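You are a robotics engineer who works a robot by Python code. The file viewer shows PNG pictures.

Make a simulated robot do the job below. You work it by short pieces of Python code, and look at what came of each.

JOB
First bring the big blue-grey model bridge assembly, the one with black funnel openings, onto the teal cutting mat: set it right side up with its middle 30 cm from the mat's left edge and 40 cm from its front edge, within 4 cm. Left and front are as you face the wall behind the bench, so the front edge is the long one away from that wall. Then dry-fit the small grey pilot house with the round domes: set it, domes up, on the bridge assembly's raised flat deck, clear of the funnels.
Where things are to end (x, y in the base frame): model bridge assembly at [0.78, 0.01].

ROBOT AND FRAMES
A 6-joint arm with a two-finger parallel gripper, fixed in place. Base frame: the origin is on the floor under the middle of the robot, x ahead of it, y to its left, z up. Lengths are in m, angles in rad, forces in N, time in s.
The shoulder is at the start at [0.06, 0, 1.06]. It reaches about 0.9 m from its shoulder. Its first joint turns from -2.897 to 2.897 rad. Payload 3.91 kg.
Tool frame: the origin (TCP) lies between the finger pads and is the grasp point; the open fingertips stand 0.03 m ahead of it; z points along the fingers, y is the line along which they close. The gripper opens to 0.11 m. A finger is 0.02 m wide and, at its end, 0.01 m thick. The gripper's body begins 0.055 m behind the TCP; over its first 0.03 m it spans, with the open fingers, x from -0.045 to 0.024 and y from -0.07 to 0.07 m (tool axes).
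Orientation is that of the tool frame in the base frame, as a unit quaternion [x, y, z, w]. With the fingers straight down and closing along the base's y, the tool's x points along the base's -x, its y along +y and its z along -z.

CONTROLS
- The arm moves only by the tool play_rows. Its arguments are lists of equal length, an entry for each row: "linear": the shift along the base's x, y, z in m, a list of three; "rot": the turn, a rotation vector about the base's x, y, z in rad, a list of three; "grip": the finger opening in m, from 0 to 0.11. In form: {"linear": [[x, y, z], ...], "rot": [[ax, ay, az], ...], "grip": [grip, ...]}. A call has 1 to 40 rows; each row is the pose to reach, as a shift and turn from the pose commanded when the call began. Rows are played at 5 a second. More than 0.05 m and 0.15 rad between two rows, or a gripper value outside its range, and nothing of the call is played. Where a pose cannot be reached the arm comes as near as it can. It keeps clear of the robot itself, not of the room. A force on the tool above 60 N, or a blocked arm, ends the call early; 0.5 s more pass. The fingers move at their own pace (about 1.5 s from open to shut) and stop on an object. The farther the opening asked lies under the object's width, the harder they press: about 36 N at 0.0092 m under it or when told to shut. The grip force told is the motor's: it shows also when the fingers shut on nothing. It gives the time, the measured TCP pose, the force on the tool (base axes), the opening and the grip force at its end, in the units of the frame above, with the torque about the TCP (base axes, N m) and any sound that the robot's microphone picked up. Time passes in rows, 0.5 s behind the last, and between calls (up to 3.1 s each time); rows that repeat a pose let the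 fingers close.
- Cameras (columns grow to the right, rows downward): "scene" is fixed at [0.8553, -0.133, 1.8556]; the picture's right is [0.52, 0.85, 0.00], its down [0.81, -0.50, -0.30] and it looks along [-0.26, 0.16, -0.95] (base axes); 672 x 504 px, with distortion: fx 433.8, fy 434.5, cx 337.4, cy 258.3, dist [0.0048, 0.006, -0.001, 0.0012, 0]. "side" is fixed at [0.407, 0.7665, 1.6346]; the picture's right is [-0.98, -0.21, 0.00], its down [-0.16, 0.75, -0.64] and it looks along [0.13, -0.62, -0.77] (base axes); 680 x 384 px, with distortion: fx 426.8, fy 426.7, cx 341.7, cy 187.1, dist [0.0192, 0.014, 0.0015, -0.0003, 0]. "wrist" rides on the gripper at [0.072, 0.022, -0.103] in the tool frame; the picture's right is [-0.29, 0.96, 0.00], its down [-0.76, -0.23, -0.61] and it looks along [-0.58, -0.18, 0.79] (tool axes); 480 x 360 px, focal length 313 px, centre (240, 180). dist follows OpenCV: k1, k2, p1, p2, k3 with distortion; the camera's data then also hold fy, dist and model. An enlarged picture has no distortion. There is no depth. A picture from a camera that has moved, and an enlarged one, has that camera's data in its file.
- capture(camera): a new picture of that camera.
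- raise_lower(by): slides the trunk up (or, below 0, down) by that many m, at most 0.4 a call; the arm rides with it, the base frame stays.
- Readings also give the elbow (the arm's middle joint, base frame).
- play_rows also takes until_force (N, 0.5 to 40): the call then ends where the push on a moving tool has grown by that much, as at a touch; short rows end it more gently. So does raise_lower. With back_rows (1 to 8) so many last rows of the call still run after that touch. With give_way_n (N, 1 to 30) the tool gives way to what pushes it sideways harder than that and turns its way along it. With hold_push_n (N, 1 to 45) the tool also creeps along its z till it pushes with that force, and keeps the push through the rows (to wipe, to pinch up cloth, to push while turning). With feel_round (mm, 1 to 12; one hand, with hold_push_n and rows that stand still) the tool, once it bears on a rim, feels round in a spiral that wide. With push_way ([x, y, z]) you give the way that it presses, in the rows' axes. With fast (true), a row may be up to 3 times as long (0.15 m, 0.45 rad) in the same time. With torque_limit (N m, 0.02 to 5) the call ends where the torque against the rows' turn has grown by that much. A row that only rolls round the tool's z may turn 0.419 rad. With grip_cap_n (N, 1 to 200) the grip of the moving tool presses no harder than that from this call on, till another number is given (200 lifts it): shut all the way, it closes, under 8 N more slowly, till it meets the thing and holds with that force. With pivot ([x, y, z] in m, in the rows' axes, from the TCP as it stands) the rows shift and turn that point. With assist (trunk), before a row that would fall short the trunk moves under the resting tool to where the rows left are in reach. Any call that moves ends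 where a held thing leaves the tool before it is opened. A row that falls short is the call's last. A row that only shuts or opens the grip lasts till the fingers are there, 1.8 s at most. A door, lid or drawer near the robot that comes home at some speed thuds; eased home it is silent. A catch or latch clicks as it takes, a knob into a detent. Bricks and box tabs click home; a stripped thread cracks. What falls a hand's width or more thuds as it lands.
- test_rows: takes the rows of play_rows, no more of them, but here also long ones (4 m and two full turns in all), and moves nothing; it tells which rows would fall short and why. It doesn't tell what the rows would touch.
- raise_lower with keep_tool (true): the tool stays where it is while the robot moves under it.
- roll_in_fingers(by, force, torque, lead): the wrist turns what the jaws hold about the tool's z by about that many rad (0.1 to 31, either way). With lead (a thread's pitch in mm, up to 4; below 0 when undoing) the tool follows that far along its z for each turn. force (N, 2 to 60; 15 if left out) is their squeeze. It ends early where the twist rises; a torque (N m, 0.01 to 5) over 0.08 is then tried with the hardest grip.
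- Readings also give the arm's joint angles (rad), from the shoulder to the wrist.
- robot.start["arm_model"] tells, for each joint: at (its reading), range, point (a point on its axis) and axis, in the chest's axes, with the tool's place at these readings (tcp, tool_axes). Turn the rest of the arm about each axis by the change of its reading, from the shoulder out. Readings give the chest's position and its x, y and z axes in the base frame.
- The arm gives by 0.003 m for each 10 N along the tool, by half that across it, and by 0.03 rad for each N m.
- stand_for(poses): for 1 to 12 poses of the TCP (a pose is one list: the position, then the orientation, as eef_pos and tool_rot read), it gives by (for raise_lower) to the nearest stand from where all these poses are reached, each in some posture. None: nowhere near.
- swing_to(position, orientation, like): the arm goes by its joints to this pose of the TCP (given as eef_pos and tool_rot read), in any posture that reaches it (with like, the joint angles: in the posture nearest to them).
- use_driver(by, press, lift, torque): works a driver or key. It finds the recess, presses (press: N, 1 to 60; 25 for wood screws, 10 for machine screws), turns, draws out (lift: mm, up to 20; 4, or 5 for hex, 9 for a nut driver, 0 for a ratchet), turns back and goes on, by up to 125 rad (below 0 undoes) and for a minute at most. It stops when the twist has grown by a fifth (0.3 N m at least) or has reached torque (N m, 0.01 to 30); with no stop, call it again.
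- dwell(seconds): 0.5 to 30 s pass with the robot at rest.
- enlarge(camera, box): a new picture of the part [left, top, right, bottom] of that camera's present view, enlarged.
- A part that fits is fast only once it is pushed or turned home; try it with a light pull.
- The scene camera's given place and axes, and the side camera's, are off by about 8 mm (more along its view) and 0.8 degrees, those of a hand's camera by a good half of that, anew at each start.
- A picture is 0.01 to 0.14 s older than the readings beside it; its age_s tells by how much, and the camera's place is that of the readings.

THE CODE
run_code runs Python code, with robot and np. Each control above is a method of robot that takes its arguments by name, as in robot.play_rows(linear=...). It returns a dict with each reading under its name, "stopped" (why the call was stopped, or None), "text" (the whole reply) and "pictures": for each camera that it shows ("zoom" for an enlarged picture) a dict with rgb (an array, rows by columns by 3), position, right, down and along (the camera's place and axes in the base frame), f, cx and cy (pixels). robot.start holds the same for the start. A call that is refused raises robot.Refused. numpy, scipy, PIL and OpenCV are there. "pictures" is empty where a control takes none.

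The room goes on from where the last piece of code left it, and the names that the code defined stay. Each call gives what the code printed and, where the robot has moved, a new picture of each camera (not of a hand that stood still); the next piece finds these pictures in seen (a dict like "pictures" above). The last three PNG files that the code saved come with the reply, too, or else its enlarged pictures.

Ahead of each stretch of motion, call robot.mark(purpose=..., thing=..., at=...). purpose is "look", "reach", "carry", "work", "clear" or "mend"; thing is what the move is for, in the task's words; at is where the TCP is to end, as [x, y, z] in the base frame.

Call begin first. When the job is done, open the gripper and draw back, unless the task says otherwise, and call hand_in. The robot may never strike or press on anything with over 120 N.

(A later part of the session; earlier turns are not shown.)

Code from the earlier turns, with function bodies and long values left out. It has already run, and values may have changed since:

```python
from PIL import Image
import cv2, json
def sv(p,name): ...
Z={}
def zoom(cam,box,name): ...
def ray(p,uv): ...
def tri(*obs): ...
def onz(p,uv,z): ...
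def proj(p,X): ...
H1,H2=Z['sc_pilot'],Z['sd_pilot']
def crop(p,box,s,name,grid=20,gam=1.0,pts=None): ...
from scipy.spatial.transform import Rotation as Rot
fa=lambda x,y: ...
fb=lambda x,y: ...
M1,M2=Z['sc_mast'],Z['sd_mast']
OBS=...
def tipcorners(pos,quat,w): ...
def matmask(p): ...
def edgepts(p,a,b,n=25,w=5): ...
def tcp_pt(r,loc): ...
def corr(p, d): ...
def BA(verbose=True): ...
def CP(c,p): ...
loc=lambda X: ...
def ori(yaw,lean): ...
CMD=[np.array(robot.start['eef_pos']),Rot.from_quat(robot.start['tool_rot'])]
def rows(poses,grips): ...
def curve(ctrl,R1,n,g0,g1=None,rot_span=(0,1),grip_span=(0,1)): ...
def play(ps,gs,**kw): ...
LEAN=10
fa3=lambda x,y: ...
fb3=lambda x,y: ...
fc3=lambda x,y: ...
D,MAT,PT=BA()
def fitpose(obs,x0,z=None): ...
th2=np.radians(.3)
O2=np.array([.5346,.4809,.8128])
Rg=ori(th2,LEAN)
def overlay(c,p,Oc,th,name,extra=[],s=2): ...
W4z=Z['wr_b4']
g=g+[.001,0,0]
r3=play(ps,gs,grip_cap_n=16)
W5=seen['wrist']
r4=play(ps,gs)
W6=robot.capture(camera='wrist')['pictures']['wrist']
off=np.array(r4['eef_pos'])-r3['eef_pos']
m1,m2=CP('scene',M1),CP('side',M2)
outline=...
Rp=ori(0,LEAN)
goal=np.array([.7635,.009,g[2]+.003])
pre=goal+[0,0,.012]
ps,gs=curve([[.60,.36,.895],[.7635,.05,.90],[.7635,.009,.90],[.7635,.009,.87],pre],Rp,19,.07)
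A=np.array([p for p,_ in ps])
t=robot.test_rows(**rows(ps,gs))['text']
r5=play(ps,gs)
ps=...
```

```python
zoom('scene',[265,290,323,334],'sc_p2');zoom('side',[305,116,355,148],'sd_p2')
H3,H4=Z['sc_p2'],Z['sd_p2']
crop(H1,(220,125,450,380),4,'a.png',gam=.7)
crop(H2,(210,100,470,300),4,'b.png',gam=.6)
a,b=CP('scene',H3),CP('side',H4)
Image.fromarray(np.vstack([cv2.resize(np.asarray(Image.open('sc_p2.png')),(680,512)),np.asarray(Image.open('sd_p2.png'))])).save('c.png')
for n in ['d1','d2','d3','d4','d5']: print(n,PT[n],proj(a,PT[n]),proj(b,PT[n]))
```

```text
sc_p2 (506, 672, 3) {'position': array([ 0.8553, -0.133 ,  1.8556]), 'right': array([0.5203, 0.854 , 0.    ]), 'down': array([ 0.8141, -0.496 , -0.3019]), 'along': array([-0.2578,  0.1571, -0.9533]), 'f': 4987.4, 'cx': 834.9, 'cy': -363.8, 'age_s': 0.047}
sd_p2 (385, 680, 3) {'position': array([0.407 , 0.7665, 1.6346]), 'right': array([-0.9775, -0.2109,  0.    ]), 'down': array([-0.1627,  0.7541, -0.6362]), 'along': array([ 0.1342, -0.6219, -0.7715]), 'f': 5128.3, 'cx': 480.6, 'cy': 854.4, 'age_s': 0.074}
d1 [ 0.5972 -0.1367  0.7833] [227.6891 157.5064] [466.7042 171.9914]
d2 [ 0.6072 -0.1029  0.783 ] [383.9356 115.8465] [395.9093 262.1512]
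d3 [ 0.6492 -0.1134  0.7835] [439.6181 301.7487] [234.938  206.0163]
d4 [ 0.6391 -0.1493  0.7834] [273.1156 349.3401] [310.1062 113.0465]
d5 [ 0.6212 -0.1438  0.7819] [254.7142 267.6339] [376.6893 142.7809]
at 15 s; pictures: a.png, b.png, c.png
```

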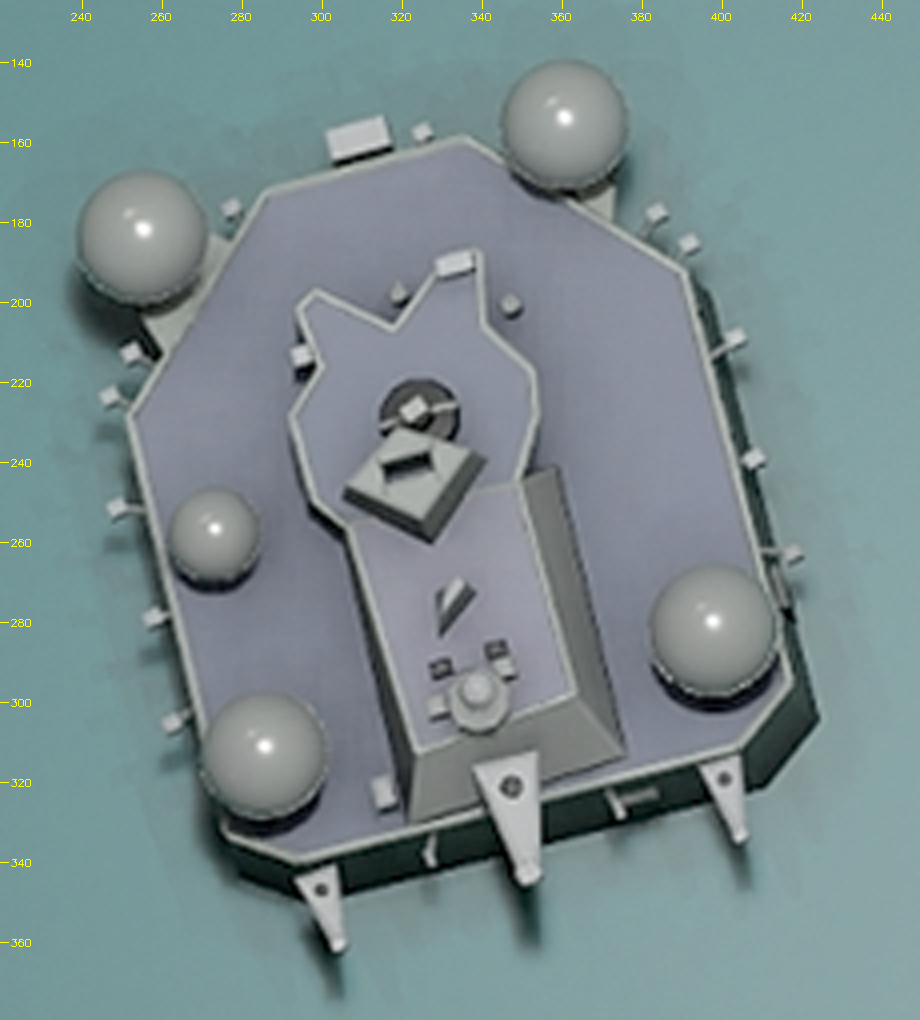

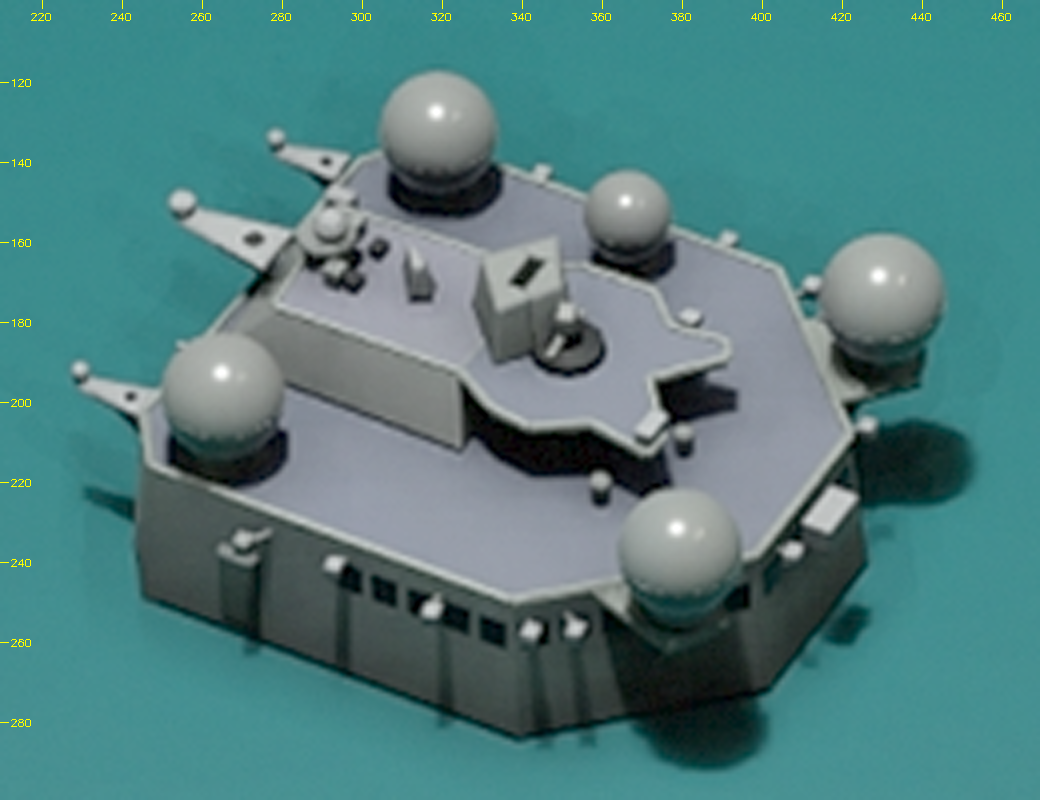

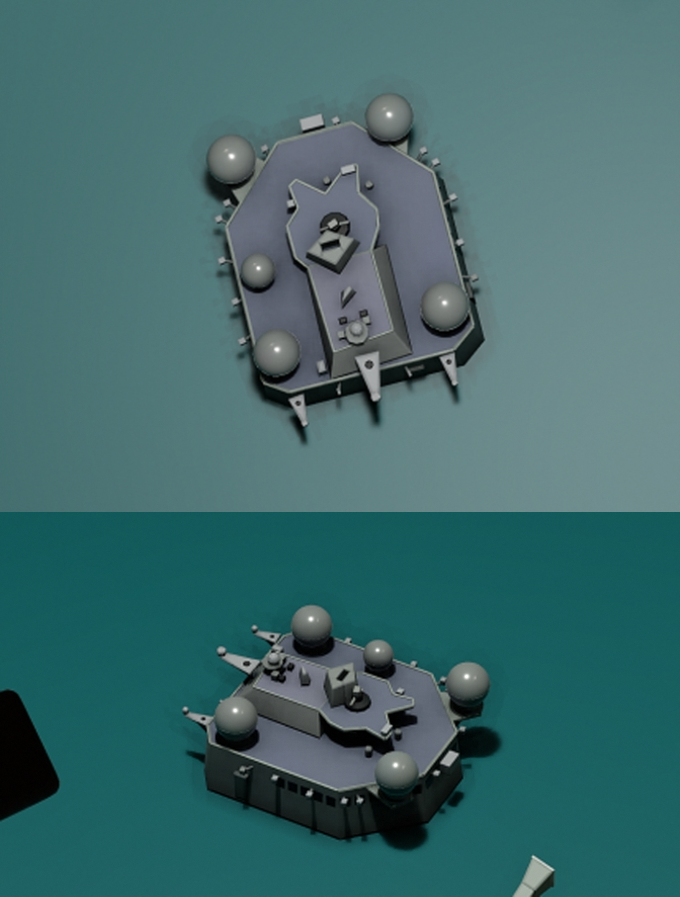

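```python
ga=lambda x,y:(220+x/4-.5,125+y/4-.5)
gb=lambda x,y:(210+x/4-.5,100+y/4-.5)
CH={'FLi':((463,139),(757,556)),'FRi':((267,191),(851,429)),'FLo':((685,272),(514,600)),'FRo':((130,416),(779,269)),'ALo':((791,680),(151,467)),'ALi':((741,749),(145,413)),'ARi':((298,862),(362,160)),
'pL':((740,835),(80,371)),'pM':((527,873),(182,203)),'pR':((337,943),(277,138)),'box':((359,138),(829,509)),'d1':((143,237),(883,296)),'d2':((565,123),(680,548)),'d3':((713,627),(222,394)),'d4':((264,755),(439,129)),'d5':((215,534),(628,213)),
'sL1':((689,243),(532,630)),'sL2':((736,339),(431,608)),'sL3':((754,458),(335,564)),'sL4':((794,553),(244,541)),'sR1':((118,508),(729,238)),'sR3':((172,722),(542,172)),'top':((409,463),(527,271))}
h1,h2=CP('scene',H1),CP('side',H2)
PH={n:tri((h1,ga(*a)),(h2,gb(*b)))[0] for n,(a,b) in CH.items()}
v=sum(PH[a]-PH[b] for a,b in [('FLi','FRi'),('FLo','FRo'),('ALi','ARi'),('pL','pR'),('d2','d1'),('d3','d4')]);thP=np.arctan2(-v[0],v[1])
OP=(PH['FLi']+PH['FRi']+PH['ALi']+PH['ARi'])/4;RP=Rot.from_euler('z',thP);print(np.degrees(thP),OP)
lp=lambda X:np.r_[RP.inv().apply(X-OP)[:2],X[2]]
for n in PH: print(n,lp(PH[n]))
for n,p,uv in [('FLo',h2,gb(520,740)),('FLi',h2,gb(769,690)),('FRi',h2,gb(868,563)),('ALo',h2,gb(143,596)),('ALo',h1,ga(820,717)),('ALi',h1,ga(766,788)),('ARi',h1,ga(296,897))]: print('bottom',n,lp(onz(p,uv,.7635)))
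```

```text
-16.634952434301542 [ 0.626  -0.1261  0.777 ]
FLi [-0.0271  0.0083  0.7768]
FRi [-0.027  -0.0081  0.7777]
FLo [-0.0117  0.0231  0.777 ]
FRo [-0.0119 -0.0231  0.7773]
ALo [0.0231 0.0235 0.777 ]
ALi [0.0273 0.0181 0.7768]
ARi [ 0.0268 -0.0183  0.7767]
pL [0.0343 0.0166 0.7774]
pM [ 0.0338 -0.0003  0.7832]
pR [ 0.0342 -0.0167  0.7774]
box [-0.0295  0.0001  0.7764]
d1 [-0.0246 -0.0183  0.7836]
d2 [-0.0246  0.0169  0.7838]
d3 [0.0186 0.0188 0.7835]
d4 [ 0.019  -0.0185  0.7836]
d5 [ 0.0003 -0.0183  0.7822]
sL1 [-0.0142  0.0241  0.7755]
sL2 [-0.0054  0.0259  0.7756]
sL3 [0.0044 0.0249 0.7754]
sL4 [0.0127 0.0261 0.7753]
sR1 [-0.0052 -0.0259  0.7756]
sR3 [ 0.013  -0.0256  0.7756]
top [ 0.0003 -0.0014  0.7892]
bottom FLo [-0.0135  0.0255  0.7635]
bottom FLi [-0.0291  0.0101  0.7635]
bottom FRi [-0.029  -0.0075  0.7635]
bottom ALo [0.0235 0.0257 0.7635]
bottom ALo [0.0242 0.0246 0.7635]
bottom ALi [0.0286 0.019  0.7635]
bottom ARi [ 0.0272 -0.02    0.7635]
at 15 s; pictures: none, as the robot has not moved
```

```python
CMD[0]=np.array([.7635,.009,.7988]);CMD[1]=Rp
ztp=Rp.apply([0,0,1]);up=CMD[0]-.078*ztp
ps,gs=curve([up],Rp,5,.11)
ps=[(CMD[0].copy(),Rp)]+ps;gs=[.11]+gs
robot.mark(purpose='clear',thing='model bridge assembly',at=up.tolist())
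r7=play(ps,gs)
LP=6
Rh=ori(thP,LP);zh=Rh.apply([0,0,1])
tipP=OP+RP.apply([.004,0,0]);tipP[2]=.7638+.0062
gp=tipP-.03*zh;hp=gp-.05*zh
ps,gs=curve([up+[-.015,-.015,.02],hp+[.01,.015,.05],hp],Rh,9,.11,.075,rot_span=(.1,.9),grip_span=(.2,.85))
print(np.array([p for p,_ in ps]))
assert not r7['stopped']
robot.mark(purpose='reach',thing='pilot house',at=gp.tolist())
r8=play(ps,gs)
zoom('scene',[320,290,420,380],'sc_b7');zoom('side',[220,120,320,195],'sd_b7')
W8=robot.capture(camera='wrist')['pictures']['wrist']
crop(W8,(0,0,480,360),2,'a.png',grid=40,gam=.6,pts=[proj(CP('wrist',W8),v) for v in PH.values()])
```

```text
t: 17.1
eef_pos: [0.7503, 0.0079, 0.8738]
tool_rot: [-0.003, 0.996, 0.001, 0.087]
force: [-0.4, -0.8, 1.1]
wrist_torque: [0.04, -0.01, 0.02]
grip_width: 0.1098
gripper_force: 0.1
joint angles: [-0.01, 1.265, 0.0, 0.583, -0.002, 1.119, 0.007]
elbow: [0.3979, 0.0057, 1.2003]
joints allow a turn about the tool's z of: [2.967, -2.967]
trunk travel left (down, up): [-0.5, 0.09]
chest position: [-0.0005, 0.0007, 1.0609]
chest axes: [[1.0, 0.0, -0.0014], [0.0, 1.0, -0.0005], [0.0014, 0.0005, 1.0]]
[[ 0.7464  0.0055  0.879 ]
 [ 0.7348 -0.0062  0.8845]
 [ 0.7163 -0.025   0.8884]
 [ 0.6934 -0.0483  0.8894]
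 [ 0.6692 -0.0732  0.8866]
 [ 0.6473 -0.0962  0.8793]
 [ 0.6311 -0.1137  0.8676]
 [ 0.6234 -0.1227  0.855 ]
 [ 0.6218 -0.1248  0.8496]]
t: 19.4
eef_pos: [0.6229, -0.1268, 0.8504]
tool_rot: [0.145, 0.988, -0.007, 0.053]
force: [-0.8, -0.5, 0.1]
wrist_torque: [-0.02, -0.02, -0.01]
grip_width: 0.0746
gripper_force: 0.0
joint angles: [0.218, 1.028, 0.0, 1.161, -0.01, 0.846, 0.08]
elbow: [0.347, -0.064, 1.2734]
joints allow a turn about the tool's z of: [2.793, -2.967]
trunk travel left (down, up): [-0.5, 0.09]
chest position: [-0.0008, 0.0004, 1.0609]
chest axes: [[1.0, 0.0, -0.0011], [0.0, 1.0, -0.0002], [0.0011, 0.0002, 1.0]]
sc_b7 (506, 672, 3) {'position': array([ 0.8553, -0.133 ,  1.8556]), 'right': array([0.5203, 0.854 , 0.    ]), 'down': array([ 0.8141, -0.496 , -0.3019]), 'along': array([-0.2578,  0.1571, -0.9533]), 'f': 2439.3, 'cx': 152.7, 'cy': -177.9, 'age_s': 0.08}
sd_b7 (385, 680, 3) {'position': array([0.407 , 0.7665, 1.6346]), 'right': array([-0.9775, -0.2109,  0.    ]), 'down': array([-0.1627,  0.7541, -0.6362]), 'along': array([ 0.1342, -0.6219, -0.7715]), 'f': 2191.5, 'cx': 707.6, 'cy': 344.4, 'age_s': 0.04}
at 19 s; pictures: scene, wrist, side, sc_b7.png, sd_b7.png, a.png
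```

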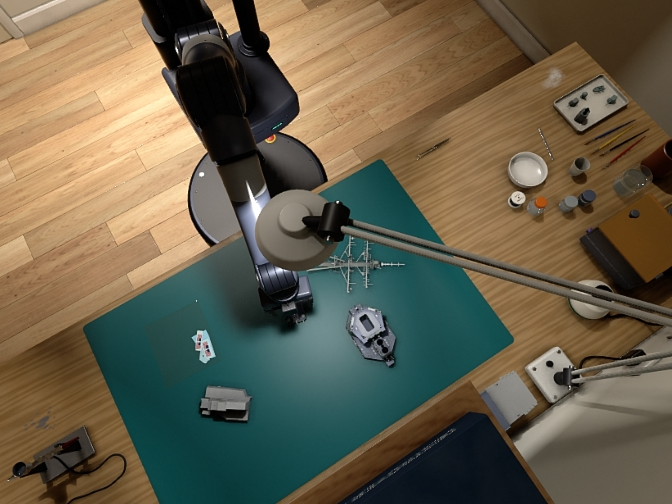

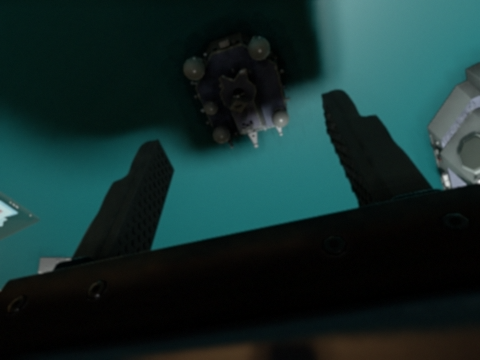

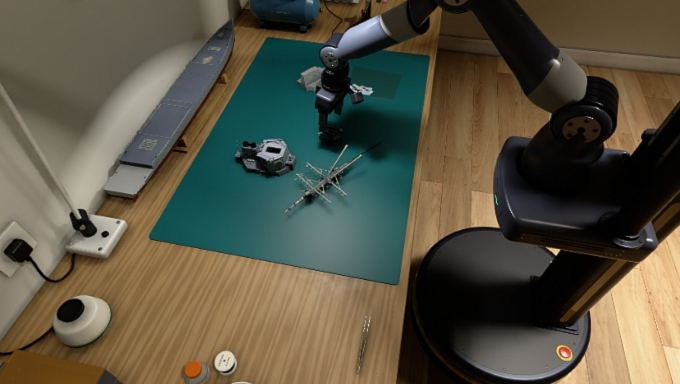

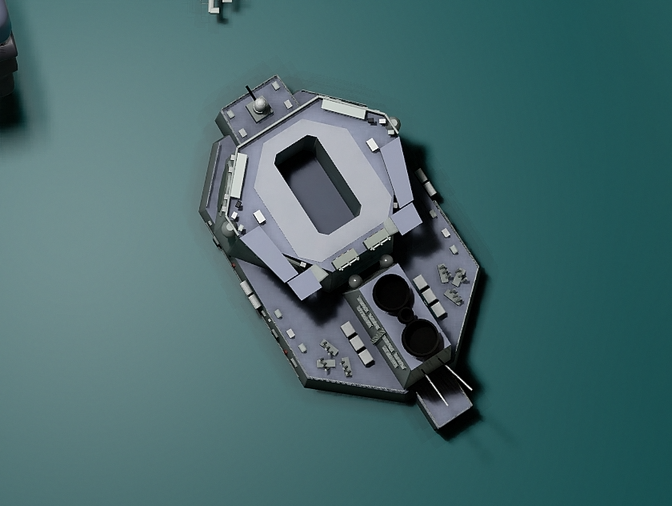

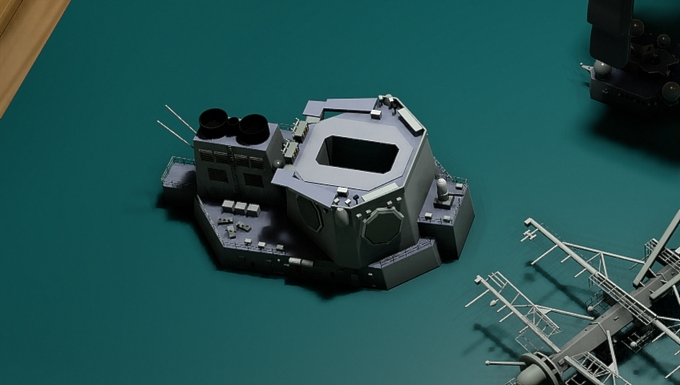

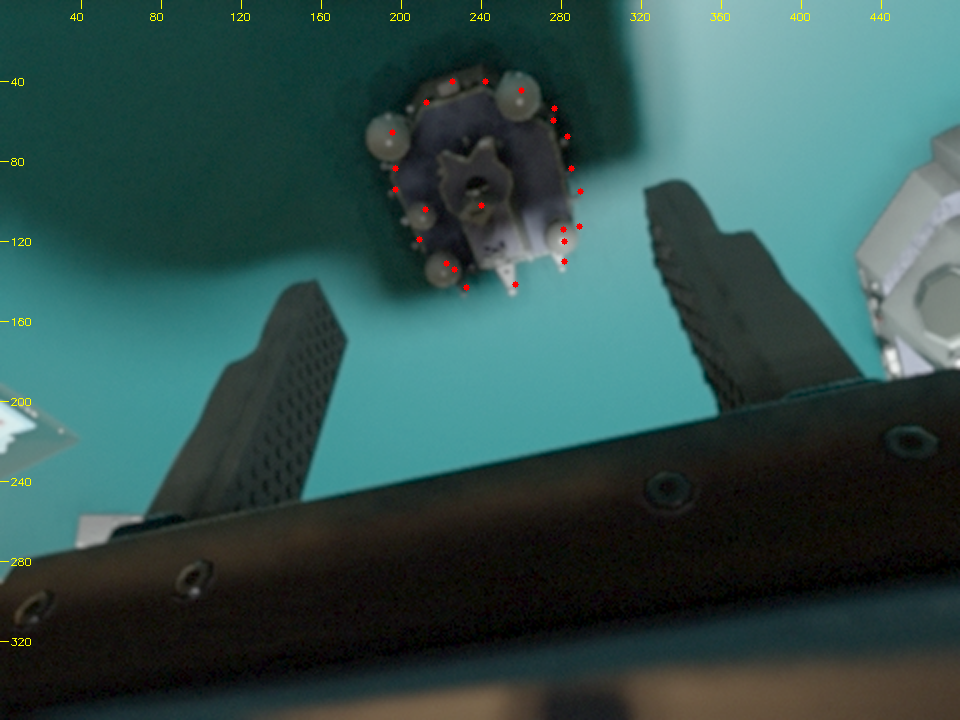

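```python
zoom('wrist',[170,20,310,160],'wr_p');W8z=Z['wr_p']
crop(W8z,(80,20,400,340),3,'c.png',gam=.45)
crop(Z['sc_b7'],(180,60,500,440),3,'a.png',gam=.8)
crop(Z['sd_b7'],(140,80,490,300),3,'b.png',gam=.7)
crop(W8z,(80,20,400,340),3,'c.png',gam=.45)
```

```text
wr_p (360, 480, 3) {'position': array([ 0.5483, -0.082 ,  0.9452]), 'right': array([0.5521, 0.8332, 0.0295]), 'down': array([ 0.5951, -0.4187,  0.6859]), 'along': array([ 0.5838, -0.3612, -0.7271]), 'f': 805.5, 'cx': 240.0, 'cy': 411.4, 'age_s': 0.05}
at 19 s; pictures: a.png, b.png, c.png
```

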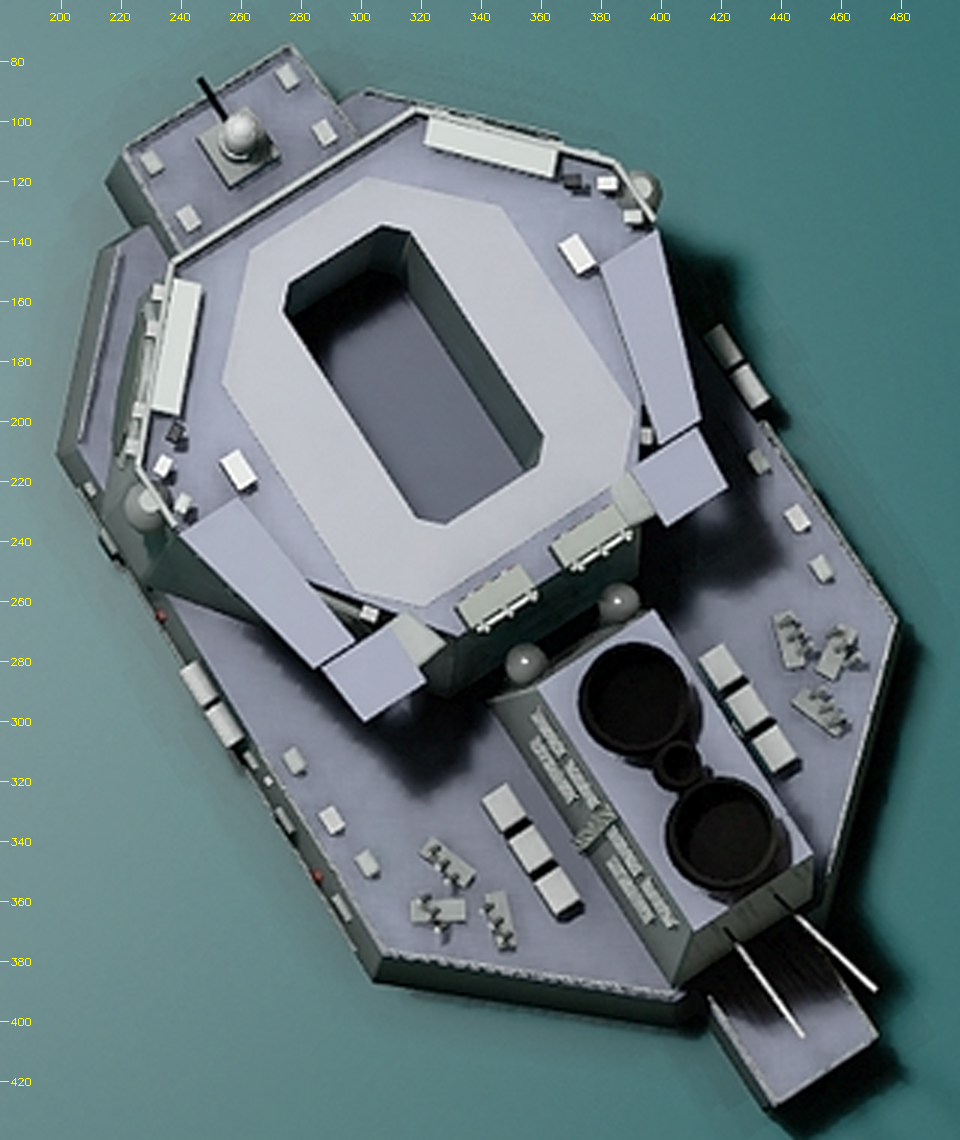

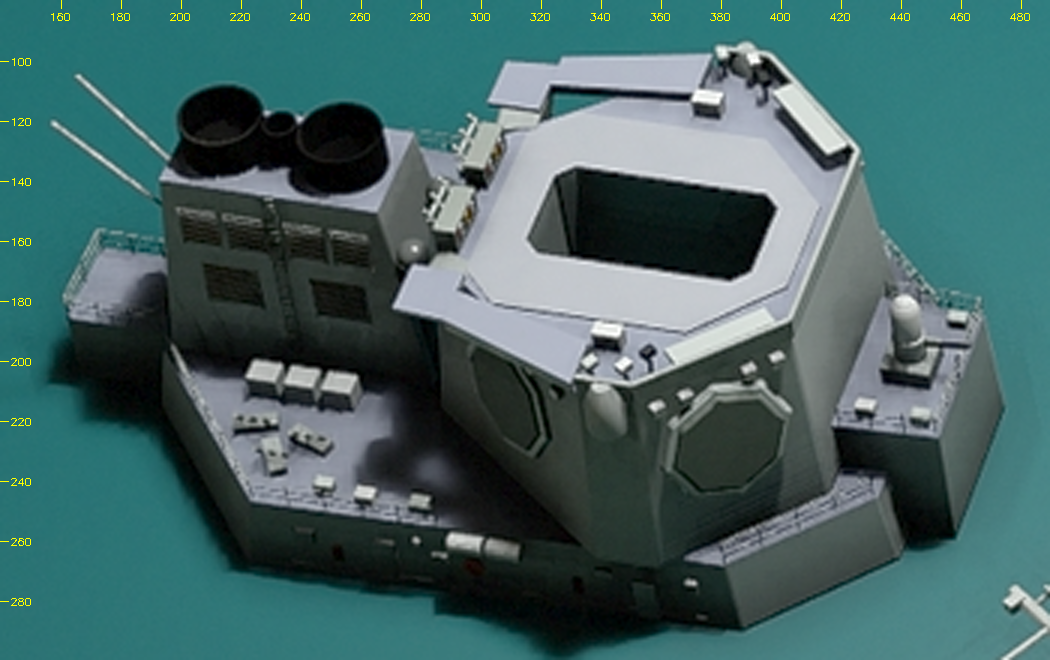

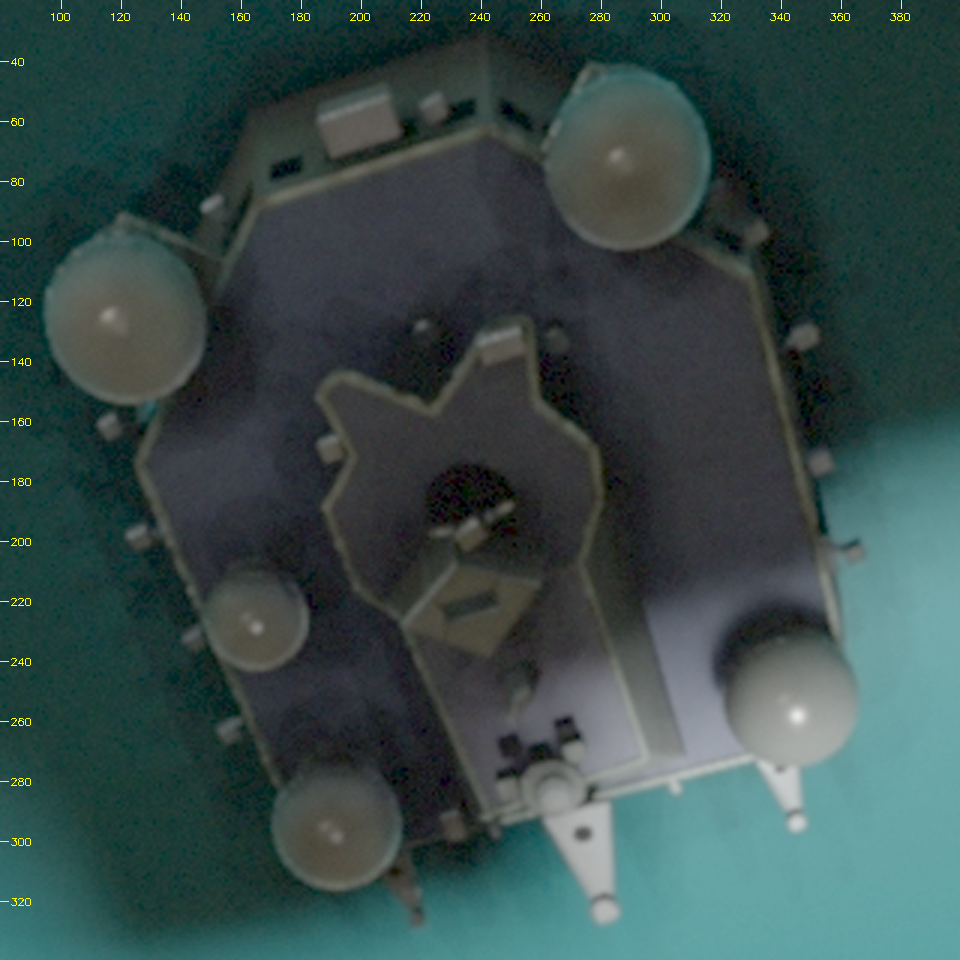

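```python
A7,B7=Z['sc_b7'],Z['sd_b7']
fa7=lambda x,y:(180+x/3-.5,60+y/3-.5)
fb7=lambda x,y:(140+x/3-.5,80+y/3-.5)
fw8=lambda x,y:(80+x/3-.5,20+y/3-.5)
fw4=lambda x,y:(60+x/3-.5,y/3-.5)
N3={'h1':((383,225),(750,272)),'h2':((410,231),(731,280)),'h3':((544,437),(536,252)),'h4':((538,463),(528,238)),'h5':((444,524),(556,177)),'h6':((415,518),(578,166)),'h7':((281,311),(767,195)),'h8':((287,285),(776,208)),
'boxL':((577,253),(607,331)),'boxR':((238,469),(708,98)),'antL':((876,990),(53,123)),'antR':((802,1036),(78,76)),'wL1':((728,487),(392,308)),'wR1':((365,720),(505,62)),'dFLo':((502,208),(686,330)),'dFRo':((222,380),(755,139)),'cb1':((324,131),None),'db1':((797,517),(365,492)),'db2':((821,568),(323,483))}
for n,(a,b) in N3.items():
    if a and b: OBS+=[(n+'_3','scene',A7,fa7(*a)),(n+'_3','side',B7,fb7(*b))]
WP={'FLi':(491,130),'FRi':(256,207),'FLo':(751,277),'FRo':(140,461),'pL':(797,821),'pM':(604,909),'pR':(417,917),'box':(360,128),'d1':(126,319),'d2':(627,158),'d3':(792,700),'d4':(337,826),'d5':(256,621),'sL2':(804,338),'sL3':(821,462),'sL4':(853,552),'sR1':(138,537),'sR3':(231,730),'top':(470,606)}
for n,uv in WP.items():
    OBS+=[('P'+n,'scene',H1,ga(*CH[n][0])),('P'+n,'side',H2,gb(*CH[n][1])),('P'+n,'wrist',W8z,fw8(*uv))]
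for n,uv in {'h3':(653,479),'h4':(636,502),'h5':(507,538),'h6':(476,525),'antL':(767,984),'antR':(691,1001),'wL1':(841,573),'wR1':(361,693),'fFR':(555,711)}.items(): OBS.append((n+'_2','wrist',W4z,fw4(*uv)))
D,MAT,PT=BA()
PH={n:PT['P'+n] for n in WP}
h1,h2=CP('scene',H1),CP('side',H2)
for n in ('ALi','ARi','ALo'): PH[n]=tri((h1,ga(*CH[n][0])),(h2,gb(*CH[n][1])))[0]
v=sum(PH[a]-PH[b] for a,b in [('FLi','FRi'),('FLo','FRo'),('ALi','ARi'),('pL','pR'),('d3','d4')]);thP=np.arctan2(-v[0],v[1])
OP=(PH['FLi']+PH['FRi']+PH['ALi']+PH['ARi'])/4;RP=Rot.from_euler('z',thP);print('pilot',np.degrees(thP),OP)
v=sum(PT[a+'_3']-PT[b+'_3'] for a,b in [('h1','h8'),('h2','h7'),('h3','h6'),('h4','h5'),('boxL','boxR'),('dFLo','dFRo')]);th3=np.arctan2(-v[0],v[1])
O3=np.mean([PT['h%d_3'%i] for i in range(1,9)],axis=0);print('deck',np.degrees(th3),O3,'middle',O3[:2]+.029*np.array([np.cos(th3),np.sin(th3)]))
print('first deck z',np.mean([PT['h%d'%i] for i in range(1,9)],axis=0))
```

```text
rms 0.5527226042835236
{'scene': array([-0.0016, -0.0011, -0.0103, -0.0046, -0.0028,  0.0089]), 'side': array([ 0.0066, -0.0027,  0.0031,  0.0039,  0.0002,  0.0041]), 'wrist': array([-0.0001,  0.0008,  0.0026, -0.0028, -0.0054,  0.0036])}
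mat [0.3706 0.3049 0.0012 0.6093 0.9137 0.7628]
sd mat [0.0008 0.0006 0.001  0.0008 0.001  0.0009] sd pt [0.0006 0.0005 0.0009]
pilot -16.81681209641598 [ 0.6271 -0.1288  0.7774]
deck 0.22558018149639567 [0.7514 0.0064 0.815 ] middle [0.7804 0.0065]
first deck z [0.5771 0.4275 0.8124]
at 19 s; pictures: none, as the robot has not moved
```

```python
Rh=ori(thP,LP);zh=Rh.apply([0,0,1])
OPg=np.array([.6268,-.128,.7774])
tipP=OPg+RP.apply([.004,0,0]);tipP[2]=.7635+.0062
gp=tipP-.03*zh
ps,gs=curve([gp],Rh,5,.075,.068)
ps+=[ps[-1]]*2;gs+=[.03]*2
robot.mark(purpose='reach',thing='pilot house',at=gp.tolist())
r9=play(ps,gs,grip_cap_n=9)
zoom('side',[295,95,365,155],'sd_p3');zoom('wrist',[120,40,380,235],'wr_p3');zoom('scene',[260,280,330,340],'sc_p3')
crop(Z['sd_p3'],(100,0,580,385),2,'a.png',gam=.45);crop(Z['wr_p3'],(0,0,480,360),2,'b.png',gam=.45);crop(Z['sc_p3'],(0,0,672,506),1,'c.png',gam=.55)
```

```text
t: 23.4
eef_pos: [0.627, -0.129, 0.8004]
tool_rot: [0.146, 0.988, -0.007, 0.05]
force: [-0.3, 0.1, 0.4]
mean force: [0.1, -0.11, -0.07]
wrist_torque: [-0.05, -0.03, 0.0]
grip_width: 0.0473
gripper_force: 8.1
joint angles: [0.22, 1.136, 0.0, 1.119, -0.01, 0.784, 0.079]
elbow: [0.3702, -0.0694, 1.2418]
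joints allow a turn about the tool's z of: [2.793, -2.967]
trunk travel left (down, up): [-0.5, 0.09]
chest position: [-0.0007, 0.0003, 1.0609]
chest axes: [[1.0, 0.0, -0.0012], [0.0, 1.0, -0.0001], [0.0012, 0.0001, 1.0]]
sd_p3 (385, 680, 3) {'position': array([0.407 , 0.7665, 1.6346]), 'right': array([-0.9775, -0.2109,  0.    ]), 'down': array([-0.1627,  0.7541, -0.6362]), 'along': array([ 0.1342, -0.6219, -0.7715]), 'f': 2735.6, 'cx': 415.0, 'cy': 590.7, 'age_s': 0.043}
wr_p3 (360, 480, 3) {'position': array([ 0.5528, -0.0846,  0.8949]), 'right': array([0.5532, 0.8325, 0.0295]), 'down': array([ 0.5977, -0.4213,  0.6822]), 'along': array([ 0.5803, -0.3597, -0.7307]), 'f': 578.3, 'cx': 221.5, 'cy': 258.5, 'age_s': 0.02}
sc_p3 (506, 672, 3) {'position': array([ 0.8553, -0.133 ,  1.8556]), 'right': array([0.5203, 0.854 , 0.    ]), 'down': array([ 0.8141, -0.496 , -0.3019]), 'along': array([-0.2578,  0.1571, -0.9533]), 'f': 3655.5, 'cx': 693.7, 'cy': -182.7, 'age_s': 0.083}
at 23 s; pictures: scene, wrist, side, a.png, b.png, c.png
```

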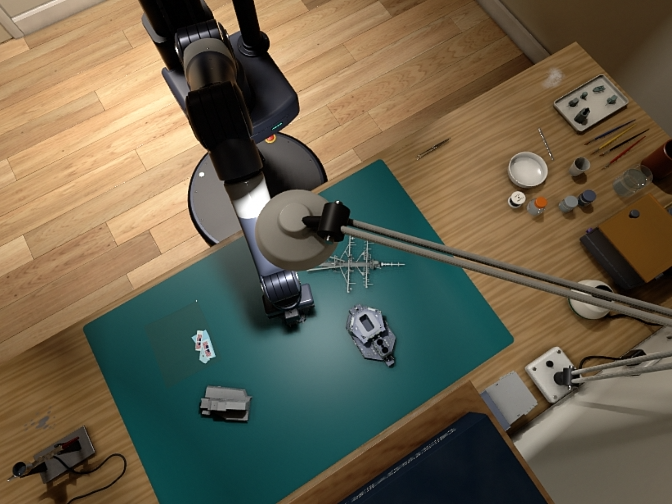

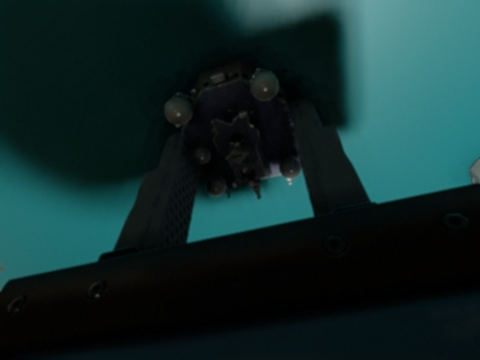

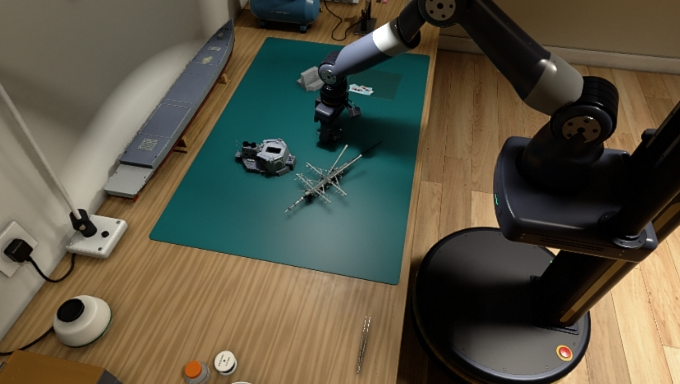

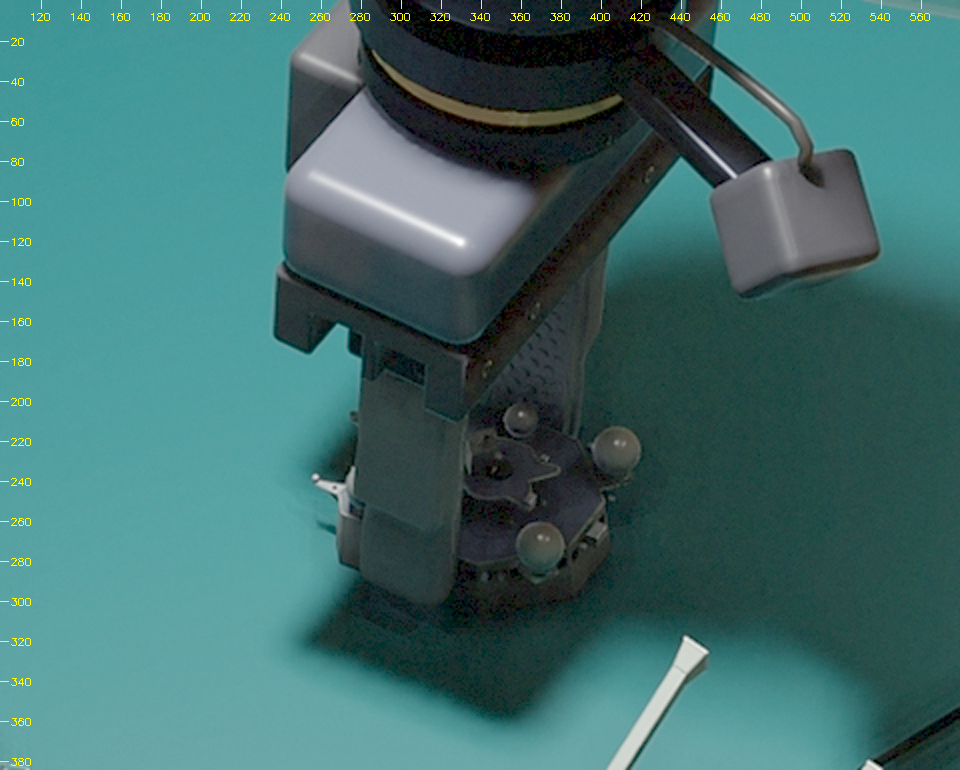

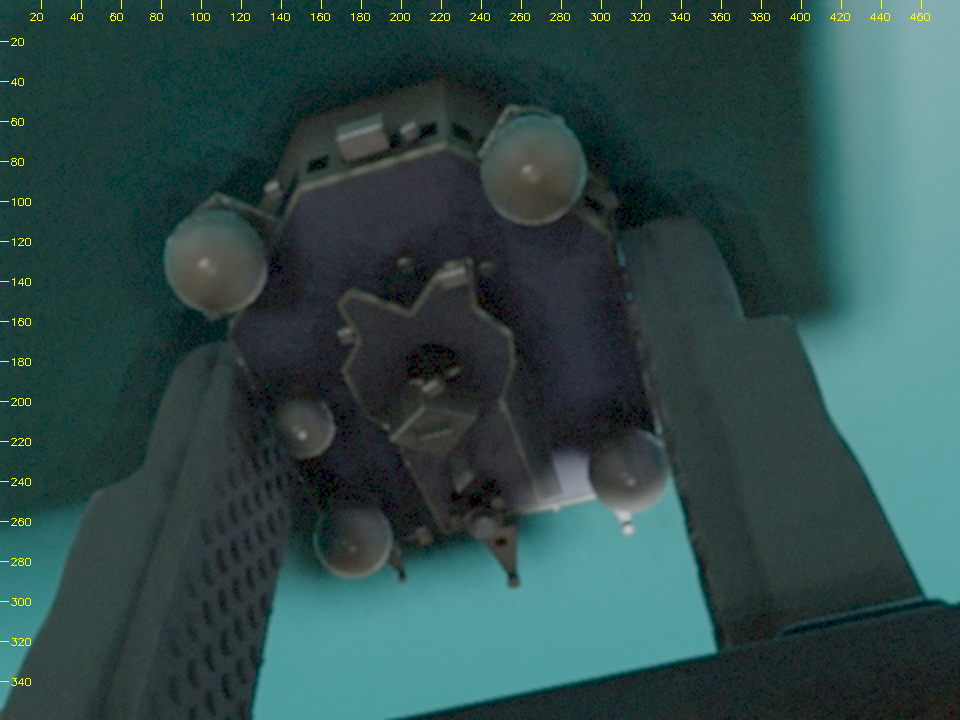

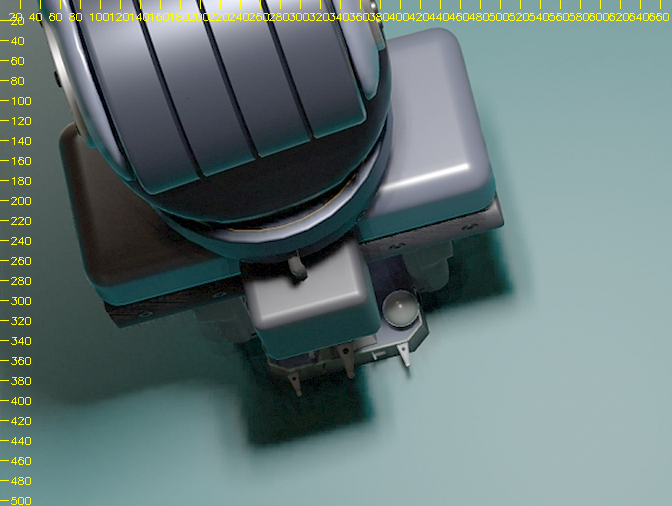

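```python
W9=seen['wrist']
Rd=ori(th3,LP)
dk=np.array([.7508,.0073,.8004+.0524])
hd=dk+[0,0,.012]
ps,gs=curve([gp+[0,0,.09],[.69,-.06,.915],hd+[0,0,.045],hd],Rd,11,.03,rot_span=(.15,.85))
A=np.array([p for p,_ in ps]);print(A)
t=robot.test_rows(**rows(ps,gs))['text'];print(t);assert 'every row' in t
robot.mark(purpose='carry',thing='pilot house',at=dk.tolist())
r10=play(ps,gs)
zoom('side',[235,115,315,185],'sd_d');zoom('wrist',[100,0,400,225],'wr_d');zoom('scene',[335,290,415,370],'sc_d')
crop(Z['sd_d'],(100,0,580,385),2,'a.png',gam=.45);crop(Z['wr_d'],(0,0,480,360),2,'b.png',gam=.45);crop(Z['sc_d'],(60,0,620,506),2,'c.png',gam=.55)
```

```text
[[ 0.6277 -0.1282  0.8047]
 [ 0.6289 -0.1269  0.8196]
 [ 0.634  -0.1212  0.8421]
 [ 0.6463 -0.1077  0.8663]
 [ 0.6657 -0.0865  0.8856]
 [ 0.6889 -0.061   0.8968]
 [ 0.7121 -0.0354  0.8998]
 [ 0.7323 -0.0132  0.895 ]
 [ 0.7459  0.0019  0.8831]
 [ 0.7505  0.007   0.8699]
 [ 0.7508  0.0073  0.8648]]
every row is in reach
t: 25.9
eef_pos: [0.75, 0.0072, 0.8667]
tool_rot: [-0.003, 0.999, 0.001, 0.053]
force: [0.5, 0.4, 0.2]
wrist_torque: [0.0, -0.03, -0.01]
grip_width: 0.0473
gripper_force: 7.7
joint angles: [-0.01, 1.33, 0.0, 0.468, 0.002, 1.236, 0.005]
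elbow: [0.4088, 0.005, 1.1745]
joints allow a turn about the tool's z of: [2.967, -2.967]
trunk travel left (down, up): [-0.5, 0.09]
chest position: [-0.0004, 0.0007, 1.0609]
chest axes: [[1.0, 0.0, -0.0015], [0.0, 1.0, -0.0005], [0.0015, 0.0005, 1.0]]
sd_d (385, 680, 3) {'position': array([0.407 , 0.7665, 1.6346]), 'right': array([-0.9775, -0.2109,  0.    ]), 'down': array([-0.1627,  0.7541, -0.6362]), 'along': array([ 0.1342, -0.6219, -0.7715]), 'f': 2348.0, 'cx': 706.5, 'cy': 396.5, 'age_s': 0.061}
wr_d (360, 480, 3) {'position': array([0.6679, 0.0295, 0.9602]), 'right': array([0.2846, 0.9581, 0.0318]), 'down': array([ 0.6918, -0.2282,  0.6852]), 'along': array([ 0.6637, -0.173 , -0.7278]), 'f': 501.2, 'cx': 224.0, 'cy': 288.0, 'age_s': 0.038}
sc_d (506, 672, 3) {'position': array([ 0.8553, -0.133 ,  1.8556]), 'right': array([0.5203, 0.854 , 0.    ]), 'down': array([ 0.8141, -0.496 , -0.3019]), 'along': array([-0.2578,  0.1571, -0.9533]), 'f': 2743.5, 'cx': 98.4, 'cy': -200.2, 'age_s': 0.101}
at 26 s; pictures: scene, wrist, side, a.png, b.png, c.png
```

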